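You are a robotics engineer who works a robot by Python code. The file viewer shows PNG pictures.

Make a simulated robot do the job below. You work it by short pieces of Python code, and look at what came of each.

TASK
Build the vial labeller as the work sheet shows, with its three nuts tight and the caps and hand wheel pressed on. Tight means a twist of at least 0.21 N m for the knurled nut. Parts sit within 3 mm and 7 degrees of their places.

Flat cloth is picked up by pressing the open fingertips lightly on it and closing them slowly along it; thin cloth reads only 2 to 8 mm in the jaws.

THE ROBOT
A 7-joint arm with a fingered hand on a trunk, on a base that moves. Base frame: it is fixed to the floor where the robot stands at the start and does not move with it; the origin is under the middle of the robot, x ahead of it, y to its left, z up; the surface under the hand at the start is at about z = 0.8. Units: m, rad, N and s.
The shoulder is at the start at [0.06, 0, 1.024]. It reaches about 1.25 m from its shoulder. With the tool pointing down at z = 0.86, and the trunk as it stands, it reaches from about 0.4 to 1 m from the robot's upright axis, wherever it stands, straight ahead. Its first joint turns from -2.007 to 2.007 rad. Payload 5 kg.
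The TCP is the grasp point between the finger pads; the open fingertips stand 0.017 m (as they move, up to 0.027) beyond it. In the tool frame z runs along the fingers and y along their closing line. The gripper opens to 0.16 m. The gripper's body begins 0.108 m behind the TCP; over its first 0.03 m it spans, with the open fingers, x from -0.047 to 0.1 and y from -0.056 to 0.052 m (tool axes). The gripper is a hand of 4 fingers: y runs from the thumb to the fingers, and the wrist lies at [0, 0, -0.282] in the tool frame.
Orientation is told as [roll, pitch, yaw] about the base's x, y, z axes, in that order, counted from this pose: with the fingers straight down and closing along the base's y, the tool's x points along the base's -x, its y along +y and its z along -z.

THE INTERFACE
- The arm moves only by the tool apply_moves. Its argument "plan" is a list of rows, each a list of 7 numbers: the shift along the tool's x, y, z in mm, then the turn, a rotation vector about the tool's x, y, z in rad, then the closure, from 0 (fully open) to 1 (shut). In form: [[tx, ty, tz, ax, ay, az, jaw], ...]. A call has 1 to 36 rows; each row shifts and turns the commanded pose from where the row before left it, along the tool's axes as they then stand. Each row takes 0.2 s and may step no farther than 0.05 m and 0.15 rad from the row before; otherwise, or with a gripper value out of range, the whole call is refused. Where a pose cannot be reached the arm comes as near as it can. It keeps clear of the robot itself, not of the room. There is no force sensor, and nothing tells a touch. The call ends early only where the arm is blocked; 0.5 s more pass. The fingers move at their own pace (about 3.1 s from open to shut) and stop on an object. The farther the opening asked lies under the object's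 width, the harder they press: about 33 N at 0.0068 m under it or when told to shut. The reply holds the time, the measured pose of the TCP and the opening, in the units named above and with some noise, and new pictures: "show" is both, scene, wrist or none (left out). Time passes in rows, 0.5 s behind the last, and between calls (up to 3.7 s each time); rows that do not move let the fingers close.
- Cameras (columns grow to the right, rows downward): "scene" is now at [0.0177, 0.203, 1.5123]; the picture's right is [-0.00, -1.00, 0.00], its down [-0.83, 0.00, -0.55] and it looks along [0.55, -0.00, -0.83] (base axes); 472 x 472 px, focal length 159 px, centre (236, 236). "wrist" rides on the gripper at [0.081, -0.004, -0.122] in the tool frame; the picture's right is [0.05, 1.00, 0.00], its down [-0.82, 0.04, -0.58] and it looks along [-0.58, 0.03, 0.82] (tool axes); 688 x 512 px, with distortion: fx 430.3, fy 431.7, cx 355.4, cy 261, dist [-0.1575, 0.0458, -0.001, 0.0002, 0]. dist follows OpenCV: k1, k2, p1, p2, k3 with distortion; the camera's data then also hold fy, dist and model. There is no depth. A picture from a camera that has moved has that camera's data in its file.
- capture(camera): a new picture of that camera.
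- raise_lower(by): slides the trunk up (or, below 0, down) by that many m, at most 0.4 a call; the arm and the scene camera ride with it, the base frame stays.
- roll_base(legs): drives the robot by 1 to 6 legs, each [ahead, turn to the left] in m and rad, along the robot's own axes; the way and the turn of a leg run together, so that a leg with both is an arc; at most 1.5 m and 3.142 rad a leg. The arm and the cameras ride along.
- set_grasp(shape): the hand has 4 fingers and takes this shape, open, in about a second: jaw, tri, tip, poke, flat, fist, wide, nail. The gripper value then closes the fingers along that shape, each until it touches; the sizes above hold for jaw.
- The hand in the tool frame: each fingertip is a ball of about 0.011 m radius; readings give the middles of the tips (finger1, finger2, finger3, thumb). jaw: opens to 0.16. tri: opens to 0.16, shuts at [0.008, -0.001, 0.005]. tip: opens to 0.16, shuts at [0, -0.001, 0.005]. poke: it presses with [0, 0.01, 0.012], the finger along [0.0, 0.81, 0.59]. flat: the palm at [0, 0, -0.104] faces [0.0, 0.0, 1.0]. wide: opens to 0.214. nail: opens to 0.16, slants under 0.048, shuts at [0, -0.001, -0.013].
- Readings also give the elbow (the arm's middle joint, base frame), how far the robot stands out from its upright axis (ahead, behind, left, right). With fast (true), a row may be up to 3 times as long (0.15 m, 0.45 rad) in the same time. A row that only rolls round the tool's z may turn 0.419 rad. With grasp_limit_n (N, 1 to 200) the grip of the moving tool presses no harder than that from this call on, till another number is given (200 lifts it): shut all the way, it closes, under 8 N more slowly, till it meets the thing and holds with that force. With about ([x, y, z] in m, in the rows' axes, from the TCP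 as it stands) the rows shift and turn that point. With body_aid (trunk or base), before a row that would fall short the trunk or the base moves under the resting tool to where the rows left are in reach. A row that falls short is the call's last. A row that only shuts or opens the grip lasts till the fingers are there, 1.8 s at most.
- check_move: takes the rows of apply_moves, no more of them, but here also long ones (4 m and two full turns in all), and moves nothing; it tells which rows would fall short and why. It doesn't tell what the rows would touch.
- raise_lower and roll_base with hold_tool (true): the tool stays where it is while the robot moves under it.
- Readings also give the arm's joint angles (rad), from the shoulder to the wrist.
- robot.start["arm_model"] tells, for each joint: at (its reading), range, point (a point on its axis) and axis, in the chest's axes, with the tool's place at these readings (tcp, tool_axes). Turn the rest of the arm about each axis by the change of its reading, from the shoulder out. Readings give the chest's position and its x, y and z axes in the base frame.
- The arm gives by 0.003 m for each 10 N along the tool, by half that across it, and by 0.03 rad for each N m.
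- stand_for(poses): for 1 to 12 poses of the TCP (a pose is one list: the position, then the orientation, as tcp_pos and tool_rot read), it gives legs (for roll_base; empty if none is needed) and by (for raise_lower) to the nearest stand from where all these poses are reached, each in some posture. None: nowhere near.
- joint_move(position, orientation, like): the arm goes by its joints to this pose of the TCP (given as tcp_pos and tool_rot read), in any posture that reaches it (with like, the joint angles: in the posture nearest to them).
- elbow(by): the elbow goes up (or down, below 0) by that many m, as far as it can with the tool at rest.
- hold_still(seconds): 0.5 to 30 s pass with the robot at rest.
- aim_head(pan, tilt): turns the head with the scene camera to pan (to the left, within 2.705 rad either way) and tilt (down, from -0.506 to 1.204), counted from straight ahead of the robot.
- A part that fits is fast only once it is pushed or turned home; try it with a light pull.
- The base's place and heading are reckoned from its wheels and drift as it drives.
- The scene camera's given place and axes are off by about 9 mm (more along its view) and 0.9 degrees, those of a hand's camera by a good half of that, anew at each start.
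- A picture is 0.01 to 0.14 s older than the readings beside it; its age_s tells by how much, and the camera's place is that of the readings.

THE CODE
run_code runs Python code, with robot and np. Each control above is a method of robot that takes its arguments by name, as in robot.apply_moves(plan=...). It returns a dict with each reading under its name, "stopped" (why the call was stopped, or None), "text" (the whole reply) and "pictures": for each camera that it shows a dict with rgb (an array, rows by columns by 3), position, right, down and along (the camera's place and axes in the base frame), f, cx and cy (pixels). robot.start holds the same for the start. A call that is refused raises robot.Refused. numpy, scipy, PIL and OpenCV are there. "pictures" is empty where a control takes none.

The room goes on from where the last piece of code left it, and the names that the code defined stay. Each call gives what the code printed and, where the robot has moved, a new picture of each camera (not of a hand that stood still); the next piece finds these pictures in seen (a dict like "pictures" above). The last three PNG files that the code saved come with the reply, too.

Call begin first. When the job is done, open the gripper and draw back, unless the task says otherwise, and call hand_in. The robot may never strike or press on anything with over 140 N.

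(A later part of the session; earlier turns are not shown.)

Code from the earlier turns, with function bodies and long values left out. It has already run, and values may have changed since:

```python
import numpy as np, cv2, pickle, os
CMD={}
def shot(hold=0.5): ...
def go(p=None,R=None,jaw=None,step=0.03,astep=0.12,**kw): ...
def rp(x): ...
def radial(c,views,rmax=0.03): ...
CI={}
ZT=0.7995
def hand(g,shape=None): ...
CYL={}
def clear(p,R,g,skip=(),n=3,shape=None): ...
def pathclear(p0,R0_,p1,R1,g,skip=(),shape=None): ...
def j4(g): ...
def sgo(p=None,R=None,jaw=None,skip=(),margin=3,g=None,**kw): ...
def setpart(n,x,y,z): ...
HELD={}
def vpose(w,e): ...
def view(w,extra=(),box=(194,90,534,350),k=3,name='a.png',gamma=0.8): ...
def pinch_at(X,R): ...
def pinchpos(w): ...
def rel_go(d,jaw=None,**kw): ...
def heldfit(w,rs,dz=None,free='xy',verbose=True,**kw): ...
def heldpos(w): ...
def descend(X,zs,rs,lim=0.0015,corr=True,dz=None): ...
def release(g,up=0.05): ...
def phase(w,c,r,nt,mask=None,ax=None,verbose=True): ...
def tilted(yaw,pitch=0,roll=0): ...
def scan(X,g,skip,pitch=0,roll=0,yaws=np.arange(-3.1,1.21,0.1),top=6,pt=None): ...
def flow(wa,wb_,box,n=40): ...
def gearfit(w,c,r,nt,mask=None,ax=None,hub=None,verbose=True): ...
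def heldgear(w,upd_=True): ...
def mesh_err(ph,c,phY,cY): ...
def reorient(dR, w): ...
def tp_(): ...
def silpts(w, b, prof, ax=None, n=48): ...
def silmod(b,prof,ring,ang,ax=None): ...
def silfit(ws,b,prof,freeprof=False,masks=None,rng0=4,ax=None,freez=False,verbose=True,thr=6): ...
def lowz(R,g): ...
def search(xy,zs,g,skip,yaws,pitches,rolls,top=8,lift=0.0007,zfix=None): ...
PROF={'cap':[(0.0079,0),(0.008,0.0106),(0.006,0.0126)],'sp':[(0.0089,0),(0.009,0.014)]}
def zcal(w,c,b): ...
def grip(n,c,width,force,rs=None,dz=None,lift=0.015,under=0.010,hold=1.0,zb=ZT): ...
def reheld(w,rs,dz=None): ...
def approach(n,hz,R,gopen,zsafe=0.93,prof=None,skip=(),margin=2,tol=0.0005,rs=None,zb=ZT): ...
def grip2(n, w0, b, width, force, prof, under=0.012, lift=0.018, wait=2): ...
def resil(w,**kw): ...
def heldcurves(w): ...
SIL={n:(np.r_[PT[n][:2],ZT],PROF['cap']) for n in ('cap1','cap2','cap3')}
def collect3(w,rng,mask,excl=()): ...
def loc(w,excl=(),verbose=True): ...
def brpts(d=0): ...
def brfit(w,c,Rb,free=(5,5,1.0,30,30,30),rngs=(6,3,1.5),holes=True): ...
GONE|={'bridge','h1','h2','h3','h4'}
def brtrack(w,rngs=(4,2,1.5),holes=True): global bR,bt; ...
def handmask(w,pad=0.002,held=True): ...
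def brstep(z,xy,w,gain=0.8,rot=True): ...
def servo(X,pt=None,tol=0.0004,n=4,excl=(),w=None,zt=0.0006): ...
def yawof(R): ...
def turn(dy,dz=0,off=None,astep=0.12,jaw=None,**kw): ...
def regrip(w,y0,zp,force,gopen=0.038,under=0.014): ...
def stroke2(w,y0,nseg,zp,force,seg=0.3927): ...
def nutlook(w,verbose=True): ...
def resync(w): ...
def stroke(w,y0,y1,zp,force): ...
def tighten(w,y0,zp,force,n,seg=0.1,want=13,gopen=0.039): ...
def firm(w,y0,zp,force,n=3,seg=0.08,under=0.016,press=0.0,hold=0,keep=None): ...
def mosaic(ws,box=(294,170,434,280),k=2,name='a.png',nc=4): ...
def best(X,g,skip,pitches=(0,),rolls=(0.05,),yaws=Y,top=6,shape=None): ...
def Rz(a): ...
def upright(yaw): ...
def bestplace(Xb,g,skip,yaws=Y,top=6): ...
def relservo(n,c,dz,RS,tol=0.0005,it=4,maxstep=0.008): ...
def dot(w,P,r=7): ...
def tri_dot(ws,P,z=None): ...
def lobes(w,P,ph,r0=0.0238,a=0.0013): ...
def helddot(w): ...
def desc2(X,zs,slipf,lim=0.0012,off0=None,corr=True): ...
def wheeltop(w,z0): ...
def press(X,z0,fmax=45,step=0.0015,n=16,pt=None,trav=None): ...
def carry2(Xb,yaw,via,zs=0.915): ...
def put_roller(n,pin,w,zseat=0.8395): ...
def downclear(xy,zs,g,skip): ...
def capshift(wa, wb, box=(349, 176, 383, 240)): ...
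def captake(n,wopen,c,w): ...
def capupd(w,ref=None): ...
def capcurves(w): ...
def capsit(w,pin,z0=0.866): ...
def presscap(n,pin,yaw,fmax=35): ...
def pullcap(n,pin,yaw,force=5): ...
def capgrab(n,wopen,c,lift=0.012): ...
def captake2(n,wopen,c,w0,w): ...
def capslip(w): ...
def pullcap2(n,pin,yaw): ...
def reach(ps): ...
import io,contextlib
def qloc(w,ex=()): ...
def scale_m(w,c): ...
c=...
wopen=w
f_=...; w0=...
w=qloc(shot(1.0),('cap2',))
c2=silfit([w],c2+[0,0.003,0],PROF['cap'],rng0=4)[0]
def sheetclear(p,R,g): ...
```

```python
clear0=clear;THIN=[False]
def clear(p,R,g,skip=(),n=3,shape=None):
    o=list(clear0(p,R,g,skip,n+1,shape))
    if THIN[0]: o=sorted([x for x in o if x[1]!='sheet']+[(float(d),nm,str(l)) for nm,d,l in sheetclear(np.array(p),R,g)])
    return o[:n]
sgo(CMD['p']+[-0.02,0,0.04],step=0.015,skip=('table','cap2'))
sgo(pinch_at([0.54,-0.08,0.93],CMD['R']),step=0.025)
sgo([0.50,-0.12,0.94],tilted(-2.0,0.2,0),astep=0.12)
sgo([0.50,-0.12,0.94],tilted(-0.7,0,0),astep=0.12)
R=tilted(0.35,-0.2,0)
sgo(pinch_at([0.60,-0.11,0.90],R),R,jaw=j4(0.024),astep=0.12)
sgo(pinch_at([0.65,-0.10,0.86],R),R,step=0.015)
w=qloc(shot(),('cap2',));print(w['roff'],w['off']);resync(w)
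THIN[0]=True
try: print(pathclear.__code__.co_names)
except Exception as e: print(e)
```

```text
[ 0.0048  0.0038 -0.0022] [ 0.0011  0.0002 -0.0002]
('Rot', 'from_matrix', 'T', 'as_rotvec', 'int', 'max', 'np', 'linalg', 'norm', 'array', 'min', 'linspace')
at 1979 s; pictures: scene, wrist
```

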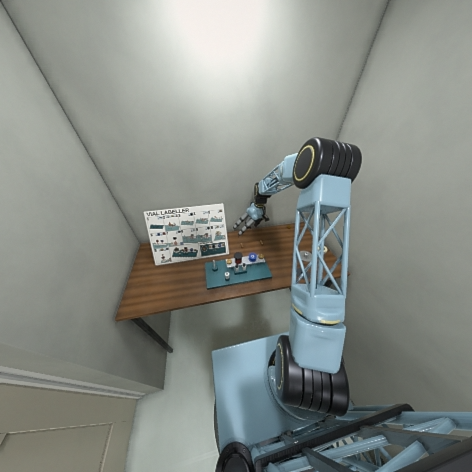

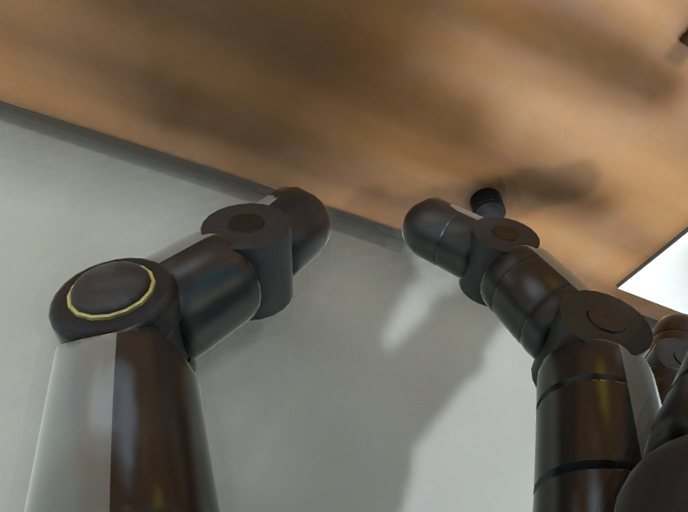

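```python
sgo(pinch_at([c2[0]-0.003,c2[1],0.85],R),R,step=0.012)
w=qloc(shot(),('cap2',));c=silfit([w],c2,PROF['cap'],rng0=6)[0];print(w['off'])
sgo(CMD['p']+[c[0],c[1],0.832]-pinchpos(w),step=0.008,skip=('cap2',))
w=qloc(shot(),('cap2',));c=silfit([w],c,PROF['cap'])[0]
sgo(CMD['p']+[c[0],c[1],0.8175]-pinchpos(w),step=0.005,skip=('cap2','table'),g=0.024)
for i in range(4):
    w=qloc(shot(),('cap2',));c=silfit([w],c,PROF['cap'],verbose=False)[0];e=np.r_[c[:2],0.8152]-pinchpos(w);print('err',(e*1000).round(2),'off',(w['off']*1000).round(2))
    if np.abs(e).max()<0.0005 or i==3: break
    rel_go(e*0.8)
view(w,box=(304,150,424,260),k=8,gamma=0.6)
```

```text
sil [661.1  -29.38 799.5 ] d [1.73 0.3  0.  ]  n 46 med 0.17
[-0.0001  0.0002  0.0007]
sil [661.63 -29.3  799.5 ] d [0.53 0.09 0.  ]  n 46 med 0.15
err [-0.72 -0.3  -1.85] off [ 1.1  -0.91  0.49]
err [ 0.26 -0.7   0.34] off [ 0.02 -0.19 -0.22]
err [-0.63  0.45  0.41] off [ 0.97 -0.63 -0.56]
err [ 0.34  0.23 -0.5 ] off [-0.29 -1.17  0.02]
at 1987 s; pictures: scene, wrist, a.png
```

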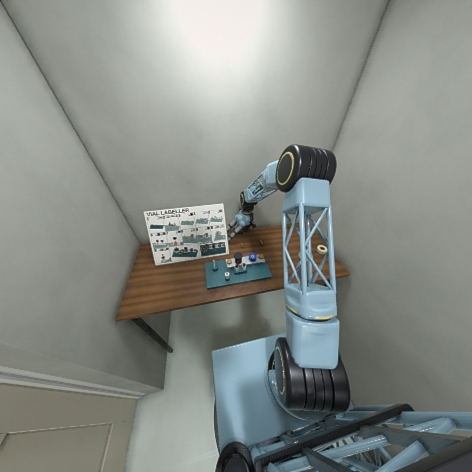

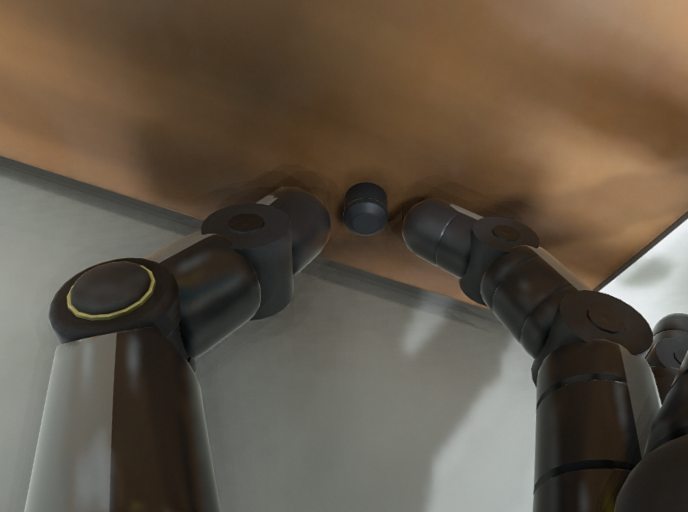

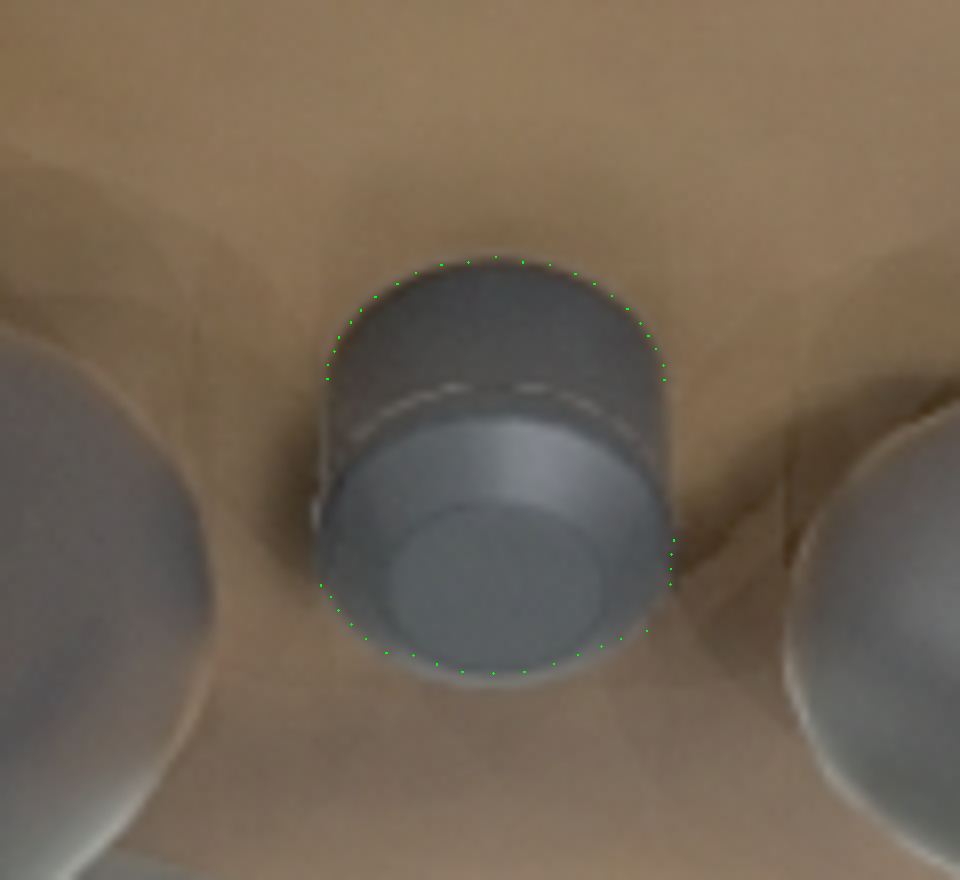

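```python
for i in range(3):
    wp=w;rel_go([0,0,-0.0007]);w=qloc(shot(),('cap2',));c=silfit([w],c,PROF['cap'],verbose=False)[0]
    s=capshift(wp,w,(340,178,392,240));print('pinch',(pinchpos(w)*1000).round(2),'off',(w['off']*1000).round(2),'err',((c-pinchpos(w))[:2]*1000).round(2),'shift',s)
    if i and s[0][1]<0.4: break
view(w,box=(304,150,424,260),k=8,gamma=0.6)
```

```text
pinch [660.62 -28.58 815.2 ] off [0.85 0.35 0.22] err [ 0.55 -0.54] shift (array([-2.3 ,  0.55]), np.float64(0.93))
pinch [660.62 -28.58 815.25] off [0.85 0.36 0.97] err [ 0.58 -0.54] shift (array([-0.03, -0.04]), np.float64(0.99))
at 1989 s; pictures: scene, wrist, a.png
```

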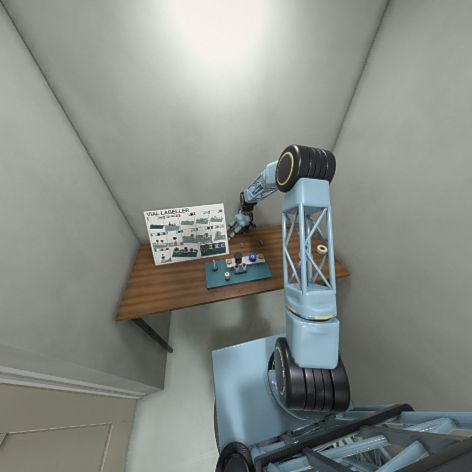

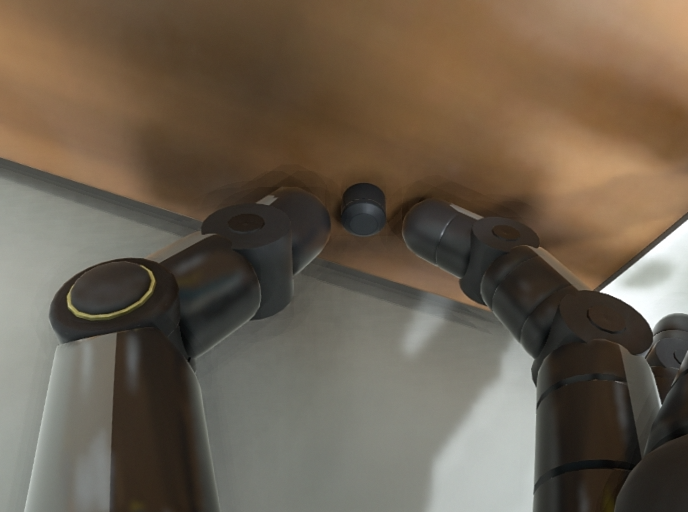

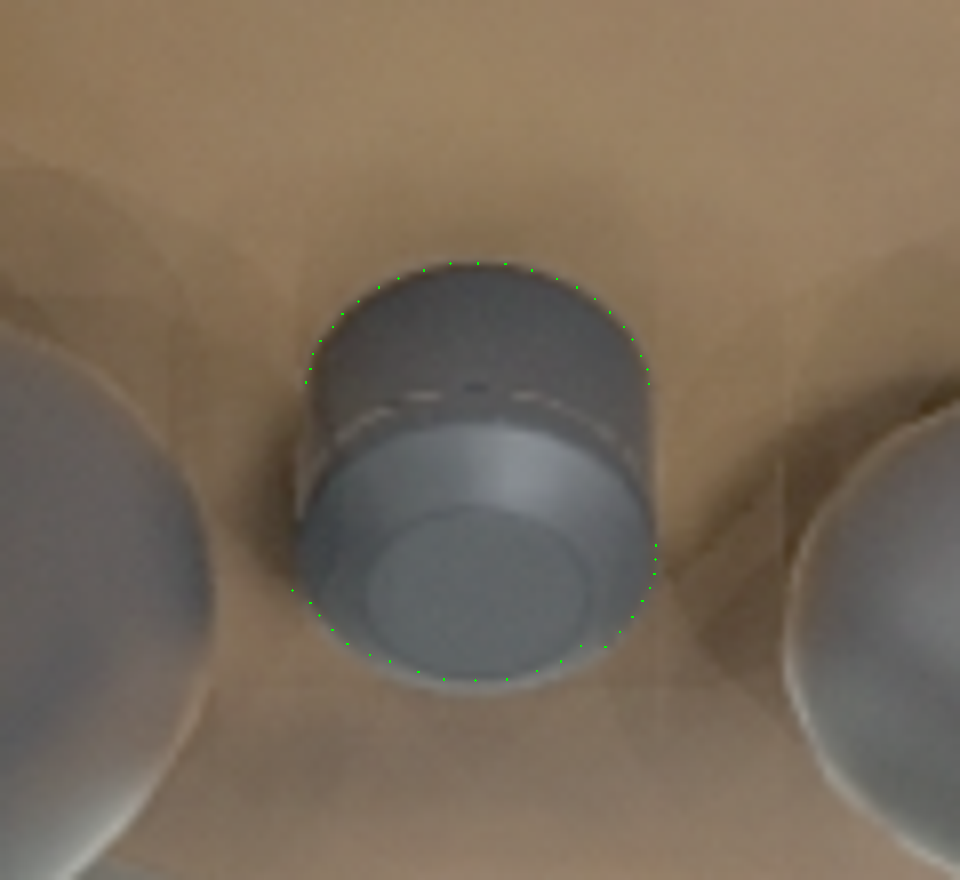

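```python
wp=w;rel_go([0,0,-0.0006]);w=qloc(shot(),('cap2',));c=silfit([w],c,PROF['cap'],verbose=False)[0]
print('pinch',(pinchpos(w)*1000).round(2),'off',(w['off']*1000).round(2),'err',((c-pinchpos(w))[:2]*1000).round(2),capshift(wp,w,(340,178,392,240)))
wopen=w
with contextlib.redirect_stdout(io.StringIO()) as f_: w0,w=capgrab('cap2',wopen,c,lift=0.015)
print('\n'.join(l for l in f_.getvalue().split('\n') if 'landmarks' not in l))
captake2('cap2',wopen,c,w0,w);wl=w
view(w,extra=capcurves(w),box=(314,160,424,270),k=6,gamma=0.6,name='b.png')
```

```text
pinch [660.7  -28.64 814.96] off [0.92 0.3  1.27] err [ 0.43 -0.48] (array([0.32, 0.33]), np.float64(0.97))
loc P [659.1 -29.  819.9] off [ 0.4  -0.32  1.33] E [0. 0. 0. 0. 0. 0.] sd [0.5 0.5 0.5] n 1 med 0.0 gap 0.0106
[[30.2, 103.0, 1.0], [0.4, 15.6, 5.4], [-30.3, 105.1, -0.2], [-0.4, -17.4, 3.4]] 0.0106
loc P [659.3 -28.  833.9] off [0.65 0.66 0.33] E [0. 0. 0. 0. 0. 0.] sd [0.5 0.5 0.5] n 1 med 0.0 gap 0.0101
[[29.5, 100.3, 1.6], [0.4, 15.6, 5.4], [-29.9, 98.6, 2.4], [-0.4, -17.4, 3.4]] 0.0101

held bottom in tool [ 2.75 -1.13 20.21]
closing shift [ 1.12 -1.11] 0.94 [-0.55  0.37] lift shift (array([ 0.71, -0.9 ]), np.float64(0.78))
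at 1994 s; pictures: scene, wrist, a.png, b.png
```

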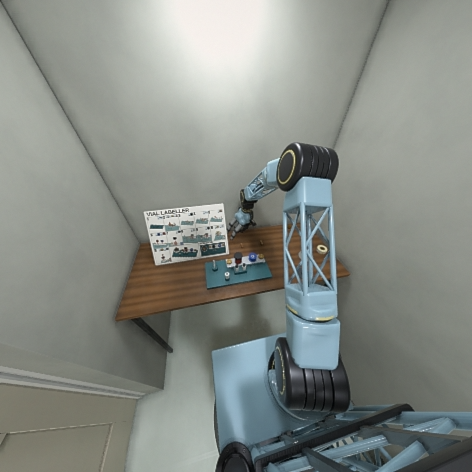

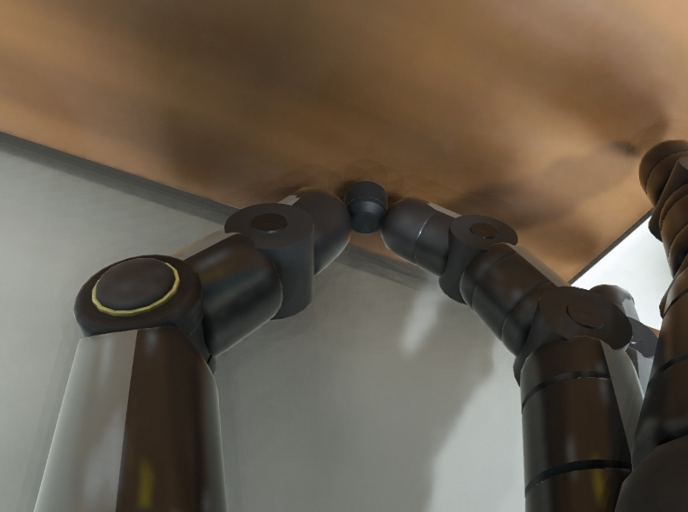

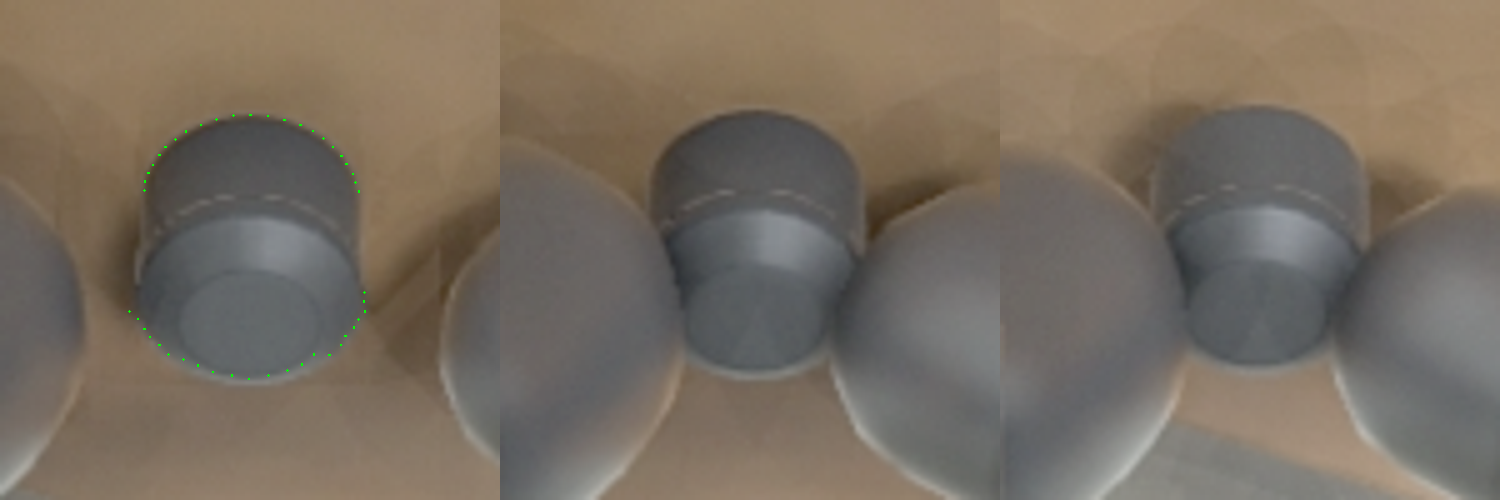

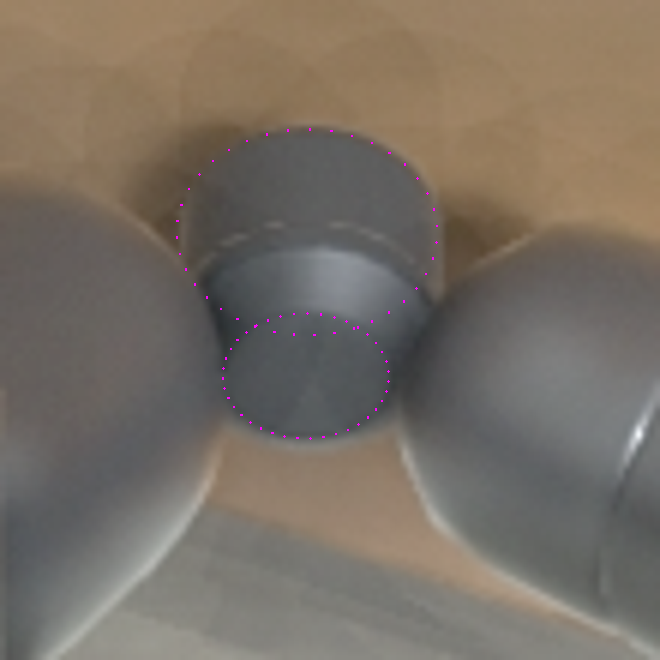

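```python
HELD['t']=HELD['t']+np.array([0,0.00025,0])-HELD['R'][:,2]*0.0004
resync(w)
sgo(CMD['p']+[-0.02,-0.06,0.015],step=0.008,skip=('table',))
THIN[0]=False
w=qloc(shot());print(capshift(wl,w,HELD['box']),w['gap'])
assert w['gap']>0.008
bestplace([*CI['gL'][:2],0.866],0.022,('gL','wr1','bossG'),np.arange(-0.5,1.3,0.1),5)
sgo(CMD['p']+[-0.06,-0.01,0.075],step=0.012)
R=upright(0.0)
sgo(np.array([0.42,-0.02,0.92])-R@HELD['t'],R,step=0.012,astep=0.05)
sgo(np.r_[CI['gL'][:2],0.92]-R@HELD['t'],R,step=0.012)
sgo(np.r_[CI['gL'][:2],0.895]-R@HELD['t'],R,step=0.008)
w=loc(shot());print(w['roff'],w['q']);print(capshift(wl,w,HELD['box']),w['gap'])
assert w['gap']>0.008
downclear(CI['gL'],(0.88,0.8655),0.022,('gL',))
GONE.add('gL');X=np.r_[CI['gL'][:2],0.8775]
rel_go(X-heldpos(w),step=0.006)
w=servo(X,HELD['t'],n=3)
view(w,extra=capcurves(w),box=(314,140,424,250),k=8,gamma=0.6)
```

```text
(array([0.31, 0.29]), np.float64(0.75)) 0.0101
   ([(27.9, 'sp', 'spareD'), (28.9, 'cap1', 'thumb')], -0.2)
   ([(26.7, 'cap1', 'thumb'), (28.1, 'wr2', 'tnail')], -0.1)
   ([(25.3, 'cap1', 'thumb2'), (29.7, 'wr2', 'thumb')], 1.2)
   ([(24.6, 'cap1', 'thumb'), (26.7, 'wr2', 'tnail')], -0.0)
   ([(23.0, 'cap1', 'thumb2'), (27.9, 'wr2', 'thumb')], 1.1)
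loc P [310.  132.7 915.5] off [-0.33  0.89 -0.23] E [ 0.5 -0.1 -0.2 -0.8 -0.3  0.9] sd [0.13 0.16 0.17] n 131 med 0.25 gap 0.0097
[ 0.0001 -0.0008 -0.0017] [ 0.077  0.049  0.435  2.409 -0.188  0.515 -1.051]
(array([1.61, 0.46]), np.float64(0.63)) 0.0097
0.88 [(19.9, 'wr1', 'fnail'), (29.3, 'cap1', 'tnail'), (31.9, 'wr2', 'tnail')]
0.8655 [(7.6, 'wr1', 'finger'), (24.4, 'cap1', 'thumb'), (26.6, 'wr2', 'tnail')]
 servo err [-0.23 -0.26 -0.03]
at 2009 s; pictures: scene, wrist, a.png
```

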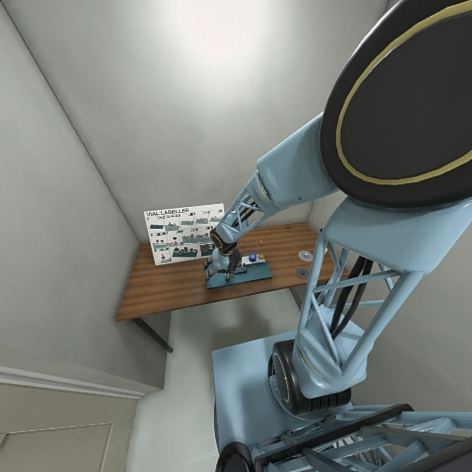

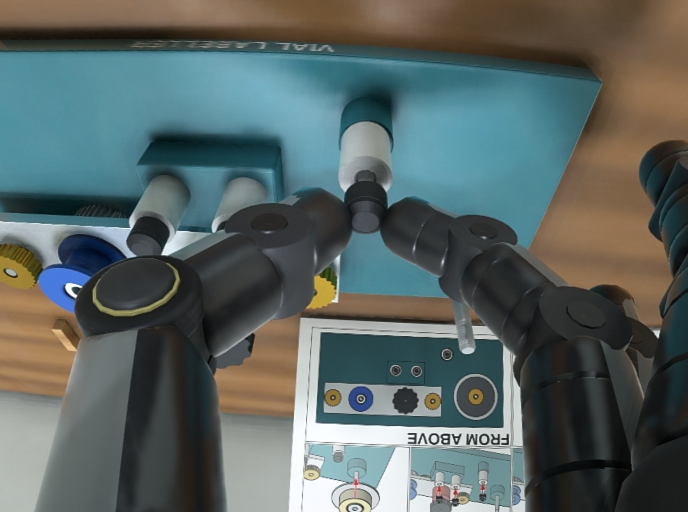

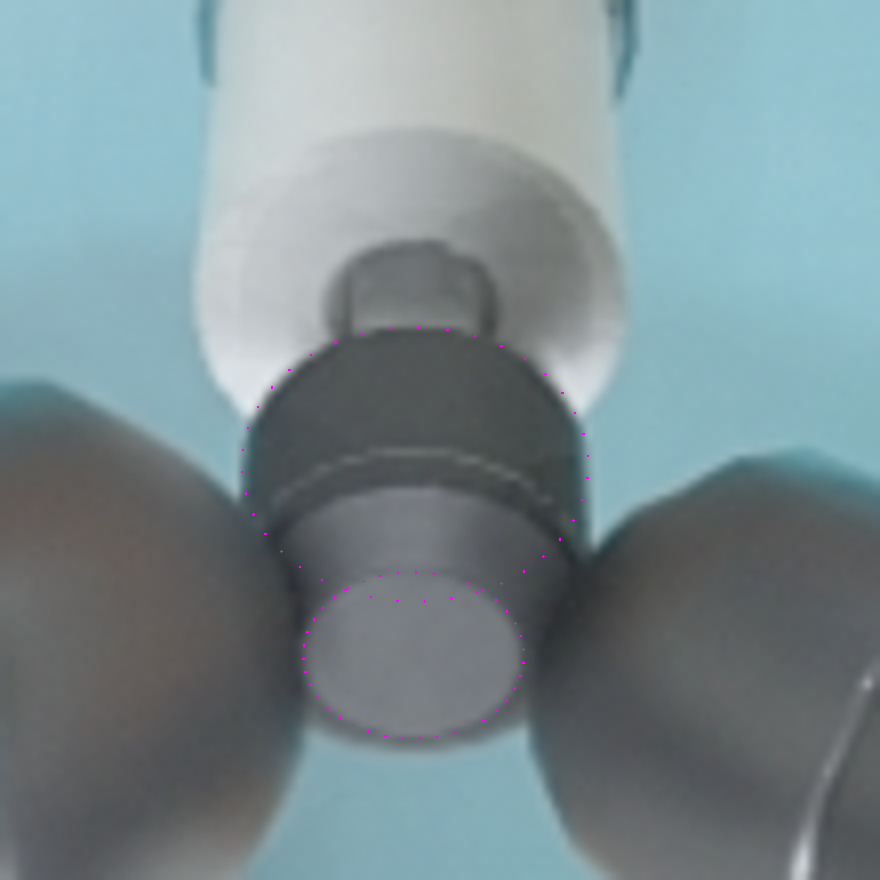

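```python
wl=w
rel_go([X[0],X[1],0.869]-heldpos(w),step=0.002);w=loc(shot(),verbose=False);print(heldpos(w),w['off'],w['gap'])
view(w,extra=capcurves(w),box=(314,150,424,260),k=8,gamma=0.6,name='b.png')
if heldpos(w)[2]<0.8707:
    w=release(0.024,0.012);w=loc(shot());resync(w);setpart('cap2',*CI['gL'][:2],0.866)
    view(w,extra=capsit(w,'gL',0.8664),box=(314,130,424,240),k=8,gamma=0.6)
```

```text
[0.3105 0.1311 0.8693] [-0.0006  0.001   0.0001] 0.008
tips [[30.0, 124.0, -15.0], [0.0, 22.0, 6.0], [-29.0, 124.0, -15.0], [-0.0, -25.0, 4.0]] 0.0232
loc P [310.1 131.8 901.3] off [-0.27  1.17 -0.7 ] E [ 0.8 -0.2 -0.5 -1.  -0.3  1.3] sd [0.14 0.13 0.18] n 124 med 0.23 gap 0.0232
at 2015 s; pictures: scene, wrist, b.png, a.png
```

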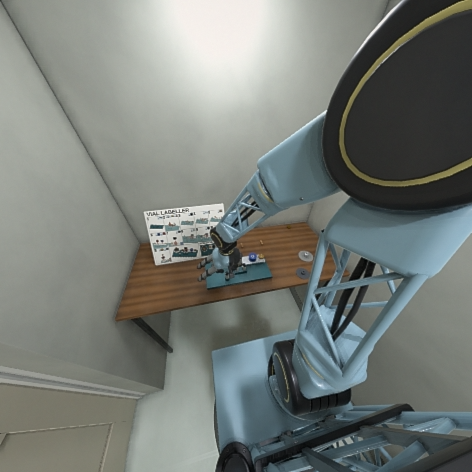

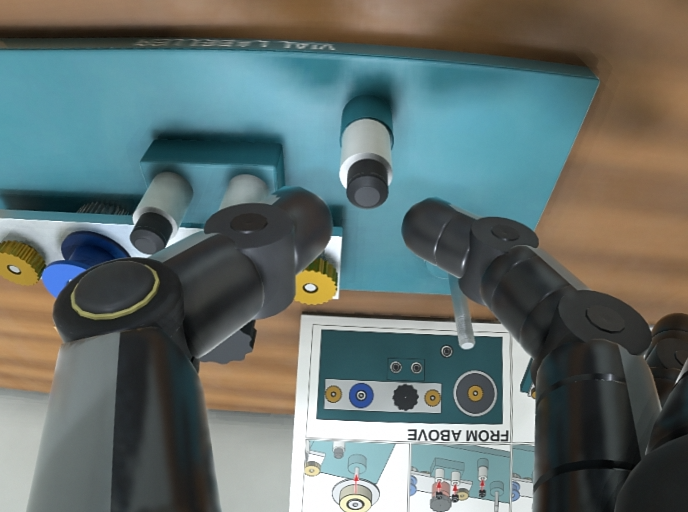

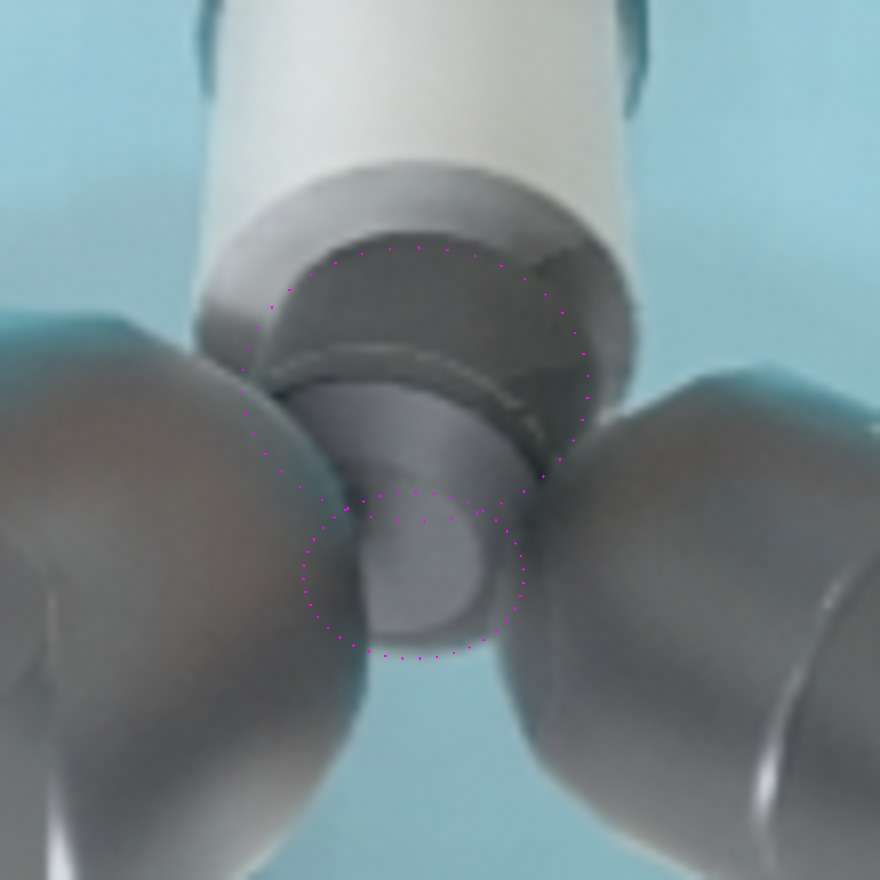

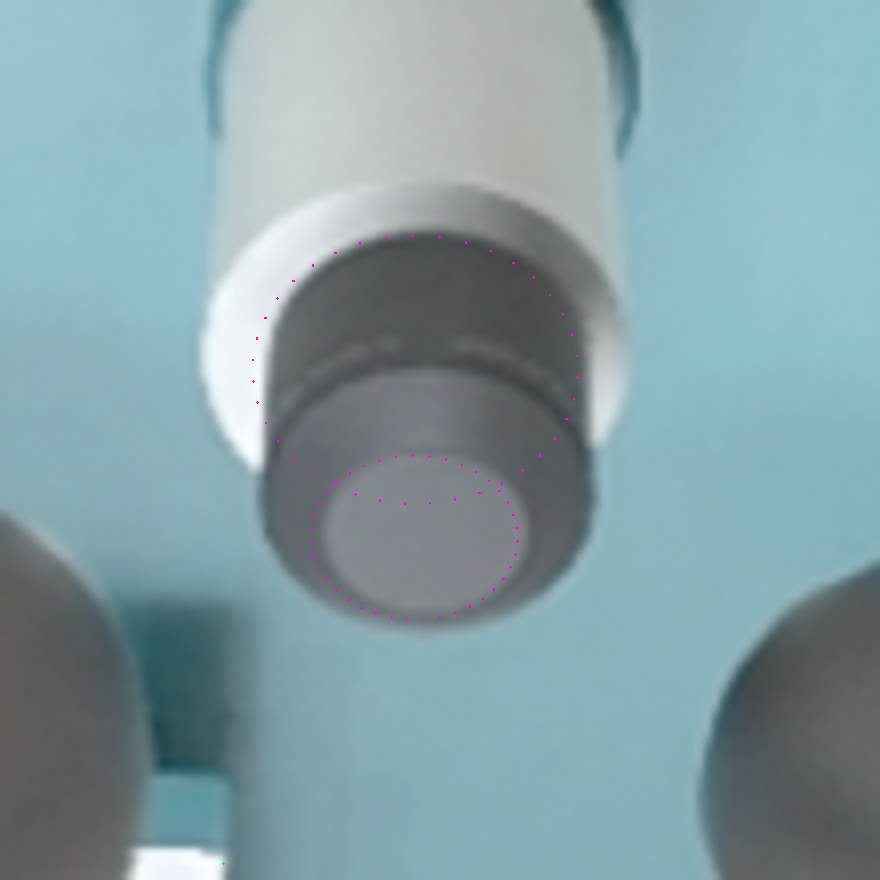

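```python
w=presscap('cap2','gL',-0.05)
w=pullcap2('cap2','gL',-0.05)
```

```text
[(4.1, 'wr1', 'tnail'), (29.4, 'bossG', 'tnail'), (30.1, 'cap1', 'thumb2')]
loc P [311.4 132.2 908.4] off [ 0.41 -0.2   0.6 ] E [ 0.9  0.2  0.5 -0.2 -0.4  0.3] sd [0.14 0.17 0.23] n 96 med 0.23 gap 0.0
 servo err [ 0.53 -0.42 -0.02]
 servo err [ 0.59 -0.39 -0.07]
 servo err [-0.35  0.55  0.2 ]
 pinch [0.39, -0.36, 891.62] lag 0.32 F~1 tips [[-0.2, 7.1, 5.4], [-0.5, -8.3, 3.0]]
 pinch [0.54, -0.3, 890.15] lag 0.35 F~1 tips [[-0.2, 7.1, 5.4], [-0.5, -8.3, 3.0]]
 pinch [0.7, 0.02, 889.44] lag 1.14 F~4 tips [[0.8, 8.2, 5.8], [0.2, -10.8, 2.7]]
 pinch [0.73, -0.35, 889.06] lag 2.25 F~8 tips [[0.0, 9.5, 5.9], [-0.2, -9.0, 3.1]]
 pinch [0.73, -0.89, 888.72] lag 3.41 F~11 tips [[0.0, 9.5, 5.9], [-0.2, -9.0, 3.1]]
 pinch [0.76, -1.06, 888.55] lag 4.74 F~16 tips [[0.0, 9.5, 5.9], [-0.2, -9.0, 3.1]]
 pinch [0.76, -1.11, 888.49] lag 6.19 F~21 tips [[0.0, 9.5, 5.9], [-0.2, -9.0, 3.1]]
 pinch [0.68, -0.96, 888.51] lag 7.71 F~26 tips [[0.0, 9.5, 5.9], [-0.2, -9.0, 3.1]]
 pinch [0.68, -0.97, 888.34] lag 9.03 F~30 tips [[0.0, 9.5, 5.9], [-0.2, -7.5, 1.5]]
 pinch [0.85, -0.84, 887.89] lag 10.08 F~34 tips [[0.0, 9.5, 5.9], [-0.2, -7.5, 1.5]]
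 pinch [0.96, -0.87, 887.31] lag 11.00 F~37 tips [[0.0, 9.5, 5.9], [-0.2, -7.5, 1.5]]
loc P [310.7 132.  904.1] off [-0.86 -0.05 -0.25] E [-0.   0.9 -0.4 -0.3  0.1  1.2] sd [0.15 0.15 0.22] n 110 med 0.31 gap 0.023
[(4.4, 'wr1', 'thumb'), (20.1, 'cap1', 'thumb2'), (23.8, 'wr2', 'thumb')]
 servo err [-0.43 -0.24  0.23]
gap 0.0119 pinch [311.38 131.27 875.34]
pinch [311.43 131.23 875.73] lag -0.61 0.0118
pinch [311.4 131.3 876.3] lag -1.03 0.0116
pinch [311.43 131.3  876.68] lag -1.66 0.0112
[0.3116 0.1313 0.8804] 0.0111
loc P [311.6 131.6 956.1] off [ 0.82 -0.04 -0.3 ] E [ 0.8 -0.1 -0.1 -0.8 -0.4  1.4] sd [0.16 0.18 0.18] n 145 med 0.24 gap 0.0225
at 2051 s; pictures: scene, wrist, b.png, a.png, c.png
```

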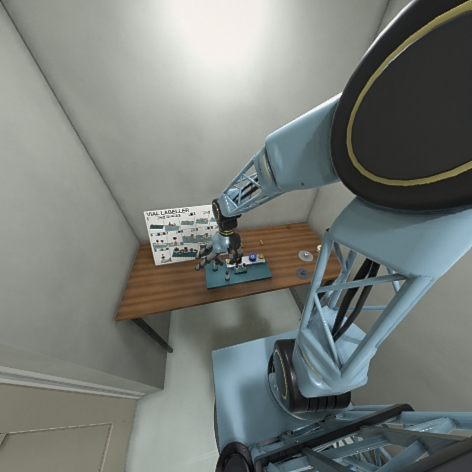

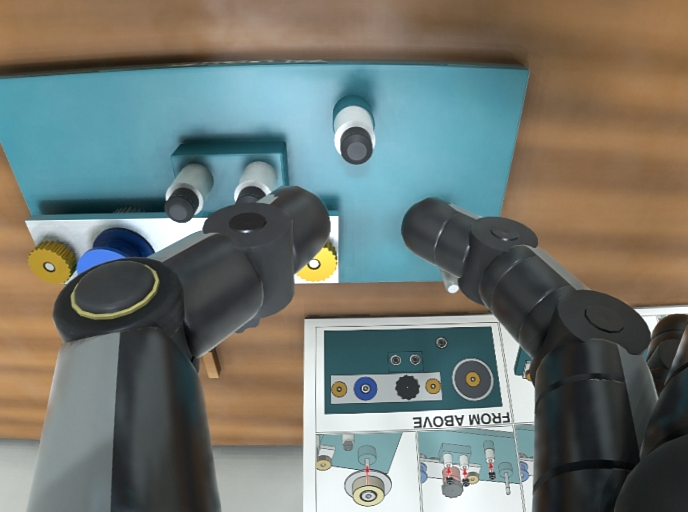

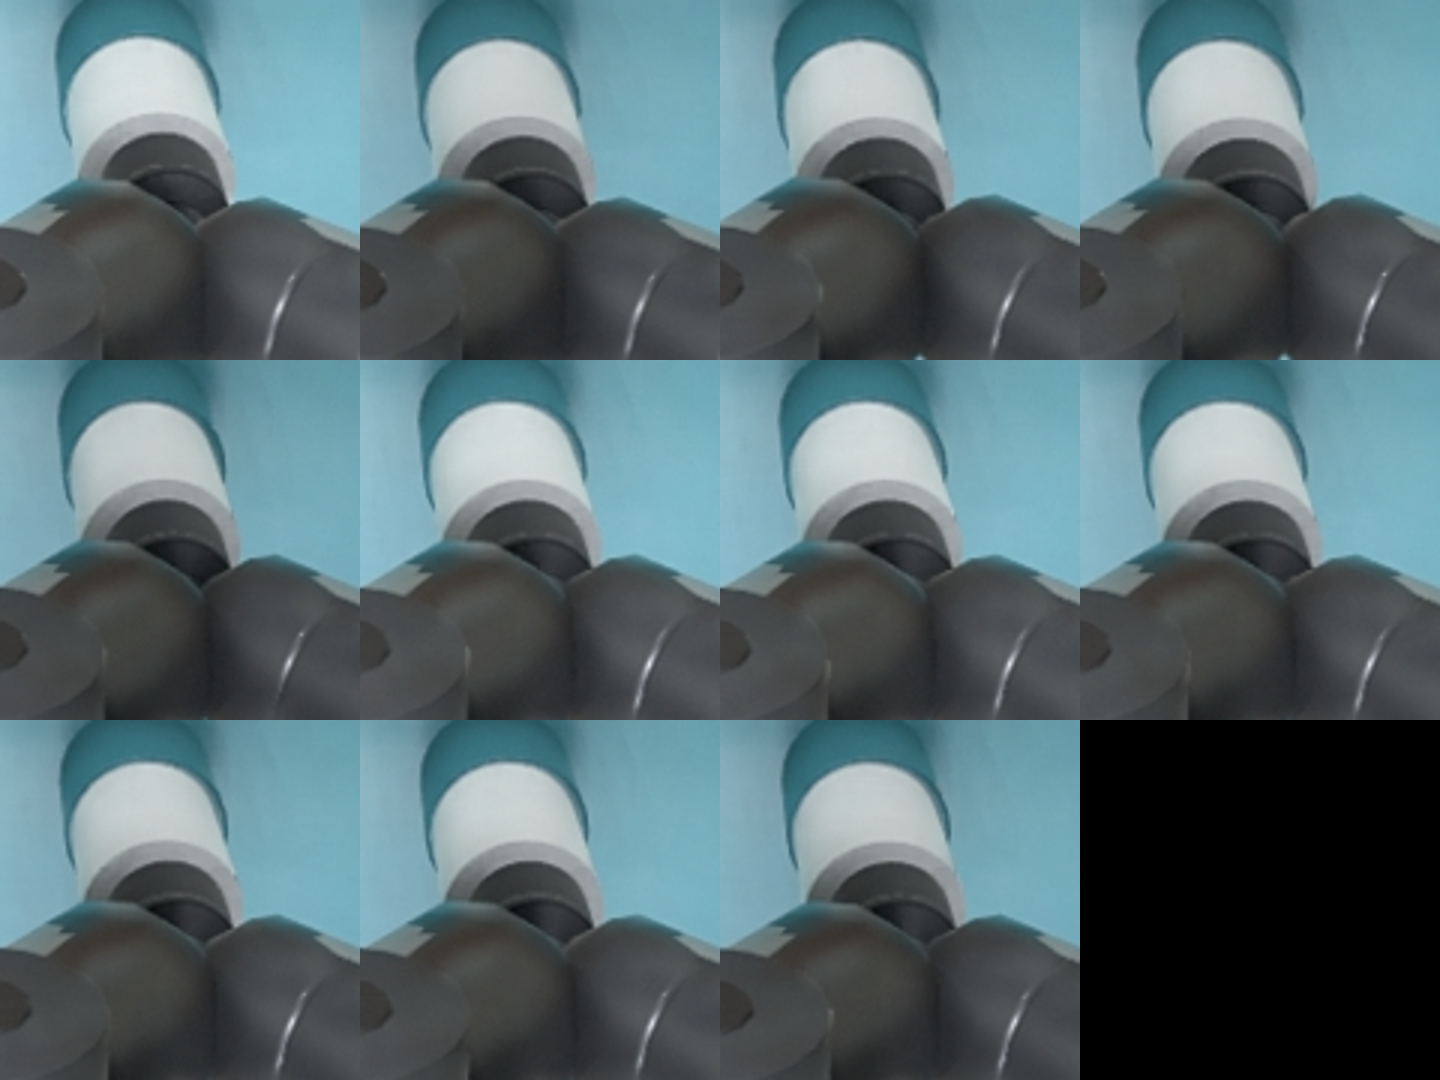

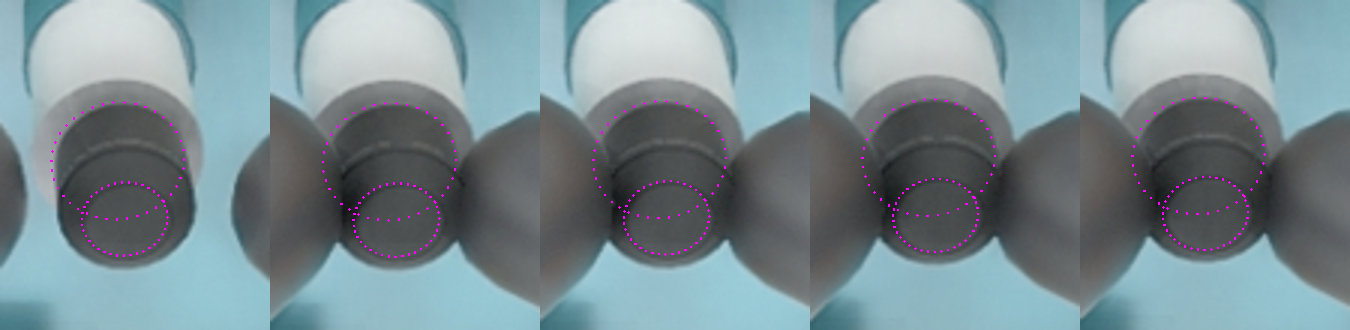

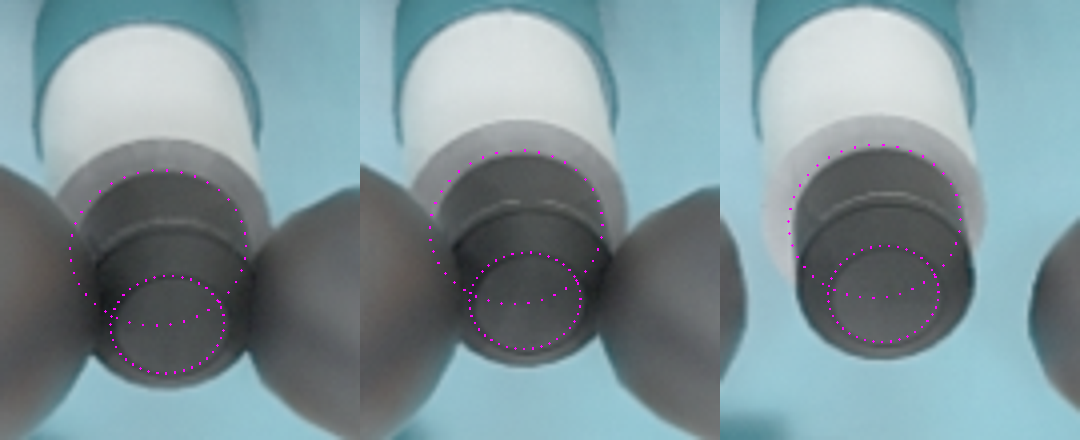

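```python
print(CYL['bossS'],CYL['sp'])
print('d1');o=best([*CI['d1'][:2],0.8205],0.034,('d1','table'),pitches=(0,),yaws=np.arange(-3.3,0.6,0.1),top=6)
print('roll');o=best([*CI['roll'][:2],0.816],0.066,('roll','d1','table'),pitches=(0,-0.15,0.15),yaws=np.arange(-3.6,0.6,0.1),top=8)
print('d2');o=best([*CI['d2'][:2],0.8178],0.031,('d2','d1','roll','table'),pitches=(0,),rolls=(0,),yaws=np.arange(-3.6,0.6,0.1),top=6)
sp=CI['sp'][:2]
print('d1 place');o=best([*sp,0.8573],0.032,('sp','bossS'),yaws=np.arange(-3.3,1.5,0.1),top=8)
print('roll place');o=best([*sp,0.856],0.064,('sp','bossS'),pitches=(0,-0.15,0.15),yaws=np.arange(-3.3,1.5,0.1),top=8)
print('nut place')
for y in np.arange(-3.4,1.8,0.2):
    R=tilted(y,0,0.06);print(round(y,1),[clear(pinch_at([*sp,0.893],R),R,g,('sp','bossS'),1)[0] for g in (0.039,)])
```

```text
[(np.float64(0.38636702247606086), np.float64(0.1858415777292905), 0.0155, 0.8175, 0.837)] [(np.float64(0.38636702247606086), np.float64(0.1858415777292905), 0.004, 0.8175, np.float64(0.8936704266671914))]
d1
   ((74.2, 'd2', 'thumb'), -1.2, 0, 0.05)
   ((73.0, 'roll', 'thumb'), -1.1, 0, 0.05)
   ((71.0, 'd2', 'thumb2'), -1.3, 0, 0.05)
   ((69.3, 'roll', 'thumb2'), -1.0, 0, 0.05)
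   ((67.6, 'd2', 'thumb2'), -1.4, 0, 0.05)
   ((65.2, 'roll', 'thumb2'), -0.9, 0, 0.05)
roll
   ((42.1, 'wallR', 'palm'), -1.5, -0.15, 0.05)
   ((38.3, 'wallR', 'palm'), -1.4, -0.15, 0.05)
   ((34.6, 'wallR', 'palm'), -1.3, -0.15, 0.05)
   ((32.4, 'wallR', 'spareM'), -1.6, -0.15, 0.05)
   ((31.1, 'wallR', 'palm'), -1.2, -0.15, 0.05)
   ((27.8, 'wallR', 'palm'), -1.1, -0.15, 0.05)
   ((24.7, 'wallR', 'palm'), -1.0, -0.15, 0.05)
   ((21.9, 'wallR', 'palm'), -0.9, -0.15, 0.05)
d2
   ((144.6, 'plate', 'cam'), -2.1, 0, 0)
   ((142.5, 'plate', 'cam'), -2.0, 0, 0)
   ((141.9, 'plate', 'thumb2'), -2.2, 0, 0)
   ((140.9, 'plate', 'cam'), -1.9, 0, 0)
   ((139.8, 'plate', 'cam'), -1.8, 0, 0)
   ((139.1, 'plate', 'cam'), -1.7, 0, 0)
d1 place
   ((24.4, 'plate', 'tnail'), 1.4, 0, 0.05)
   ((24.4, 'plate', 'tnail'), 1.3, 0, 0.05)
   ((24.4, 'plate', 'tnail'), 1.2, 0, 0.05)
   ((24.4, 'plate', 'tnail'), 1.1, 0, 0.05)
   ((24.4, 'plate', 'tnail'), 1.0, 0, 0.05)
   ((24.4, 'plate', 'tnail'), 0.9, 0, 0.05)
   ((24.4, 'plate', 'tnail'), 0.8, 0, 0.05)
   ((24.4, 'plate', 'tnail'), 0.7, 0, 0.05)
roll place
   ((22.3, 'plate', 'tnail'), 1.4, 0, 0.05)
   ((22.3, 'plate', 'tnail'), 1.3, 0, 0.05)
   ((22.3, 'plate', 'tnail'), 1.2, 0, 0.05)
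   ((22.3, 'plate', 'tnail'), 1.1, 0, 0.05)
   ((22.3, 'plate', 'tnail'), 1.0, 0, 0.05)
   ((22.3, 'plate', 'tnail'), 0.9, 0, 0.05)
   ((22.3, 'plate', 'tnail'), 0.8, 0, 0.05)
   ((21.9, 'plate', 'tnail'), 1.4, 0.15, 0.05)
nut place
-3.4 [(-4.7, 'wheel', 'spareD')]
-3.2 [(0.8, 'wheel', 'spareD')]
-3.0 [(3.7, 'wheel', 'spareM')]
-2.8 [(-4.8, 'wheel', 'spareD')]
-2.6 [(2.4, 'wheel', 'spareD')]
-2.4 [(17.0, 'wheel', 'spareD')]
-2.2 [(31.3, 'sheet', 'spare')]
-2.0 [(24.9, 'sheet', 'spare')]
-1.8 [(22.5, 'sheet', 'spare')]
-1.6 [(24.6, 'sheet', 'spare')]
-1.4 [(22.7, 'sheet', 'spare')]
-1.2 [(23.9, 'sheet', 'spare')]
-1.0 [(29.0, 'sheet', 'spare')]
-0.8 [(38.1, 'cap2', 'thumb2')]
-0.6 [(41.2, 'cap2', 'thumb2')]
-0.4 [(41.6, 'nut3', 'tnail')]
-0.2 [(38.8, 'nut3', 'tnail')]
0.0 [(37.8, 'nut3', 'tnail')]
0.2 [(37.8, 'nut3', 'tnail')]
0.4 [(38.5, 'nut3', 'tnail')]
0.6 [(40.9, 'nut3', 'tnail')]
0.8 [(45.0, 'nut3', 'tnail')]
1.0 [(50.2, 'nut3', 'tnail')]
1.2 [(50.1, 'cap2', 'spareD')]
1.4 [(33.1, 'cap2', 'spareD')]
1.6 [(17.5, 'cap2', 'spareD')]
at 2051 s; pictures: none, as the robot has not moved
```

```python
R=tilted(-1.2,0,0.05)
sgo([0.38,-0.05,0.96],tilted(-0.7,0,0.05),astep=0.1)
GONE.add('d1f')
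w,c=approach('d1',0.8205,R,0.034,zsafe=0.93)
RD=list(CI['d1'][3:]);print(radial(c,[w],0.015))
w=grip('d1',c,0.024,12,rs=RD,under=0.013,hold=0.8,lift=0.02)
```

```text
loc P [ 381.1 -354.7  851.3] off [-0.57 -0.17  0.74] E [ 0.4 -0.1  0.2 -0.1 -0.   0.2] sd [0.23 0.36 0.32] n 24 med 0.13 gap 0.0313
circ [ 381.57 -354.68  825.64] d [ 0.26 -0.07  0.  ] tilt [-0.  0.] D [ 9.15 24.56] n 96 med 0.14
circ [ 381.6  -355.1   825.64] d [ 0.03 -0.42  0.  ] tilt [0. 0.] D [ 9.06 24.45] n 96 med 0.24
 err [ 0.52 -0.31 -2.37] off [-1.1 -0.3  1.1] sd [0.23 0.38 0.3 ]
circ [ 381.7  -355.32  825.64] d [ 0.1  -0.22  0.  ] tilt [-0. -0.] D [ 8.95 24.68] n 92 med 0.15
 err [-0.55  0.01  0.12] off [-0.3 -0.6  1. ] sd [0.22 0.38 0.29]
circ [ 381.7  -355.31  825.64] d [0.01 0.01 0.  ] tilt [-0. -0.] D [ 8.95 24.65] n 93 med 0.15
 err [-0.52 -0.    0.12] off [ 0.1 -0.6  0.9] sd [0.22 0.38 0.29]
circ [ 381.69 -354.84  825.64] d [-0.01  0.48  0.  ] tilt [-0. -0.] D [ 9.   24.72] n 91 med 0.17
 err [ 0.52 -0.32 -0.14] off [-0.5  0.2  1. ] sd [0.22 0.37 0.29]
(1, [(np.float64(9.0), 39), (np.float64(24.6), 27)])
loc P [ 381.5 -354.4  825.5] off [-0.5   0.27  0.83] E [ 0.2  0.2 -0.3  0.2  0.1  0.1] sd [0.23 0.37 0.29] n 24 med 0.12 gap 0.021
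tips [[30.5, 98.2, 3.1], [-0.2, 20.2, 6.2], [-29.8, 98.0, 4.0], [-0.4, -21.7, 4.4]]
circ [ 382.37 -355.34  825.64] d [ 0.68 -0.51  0.  ] tilt [0. 0.] D [ 9.14 24.16] n 79 med 0.2
held bottom in tool [-1.17 -0.91 25.98]
loc P [ 381.8 -355.8  846. ] off [-0.23 -1.14  1.38] E [-0.2  0.1 -0.3  0.2  0.1 -0.1] sd [0.23 0.36 0.32] n 24 med 0.18 gap 0.021
circ [ 382.63 -356.74  846.19] d [-0.01  0.02  0.  ] tilt [-0.  0.] D [ 9.15 24.19] n 79 med 0.19
at 2065 s; pictures: scene, wrist, a.png
```

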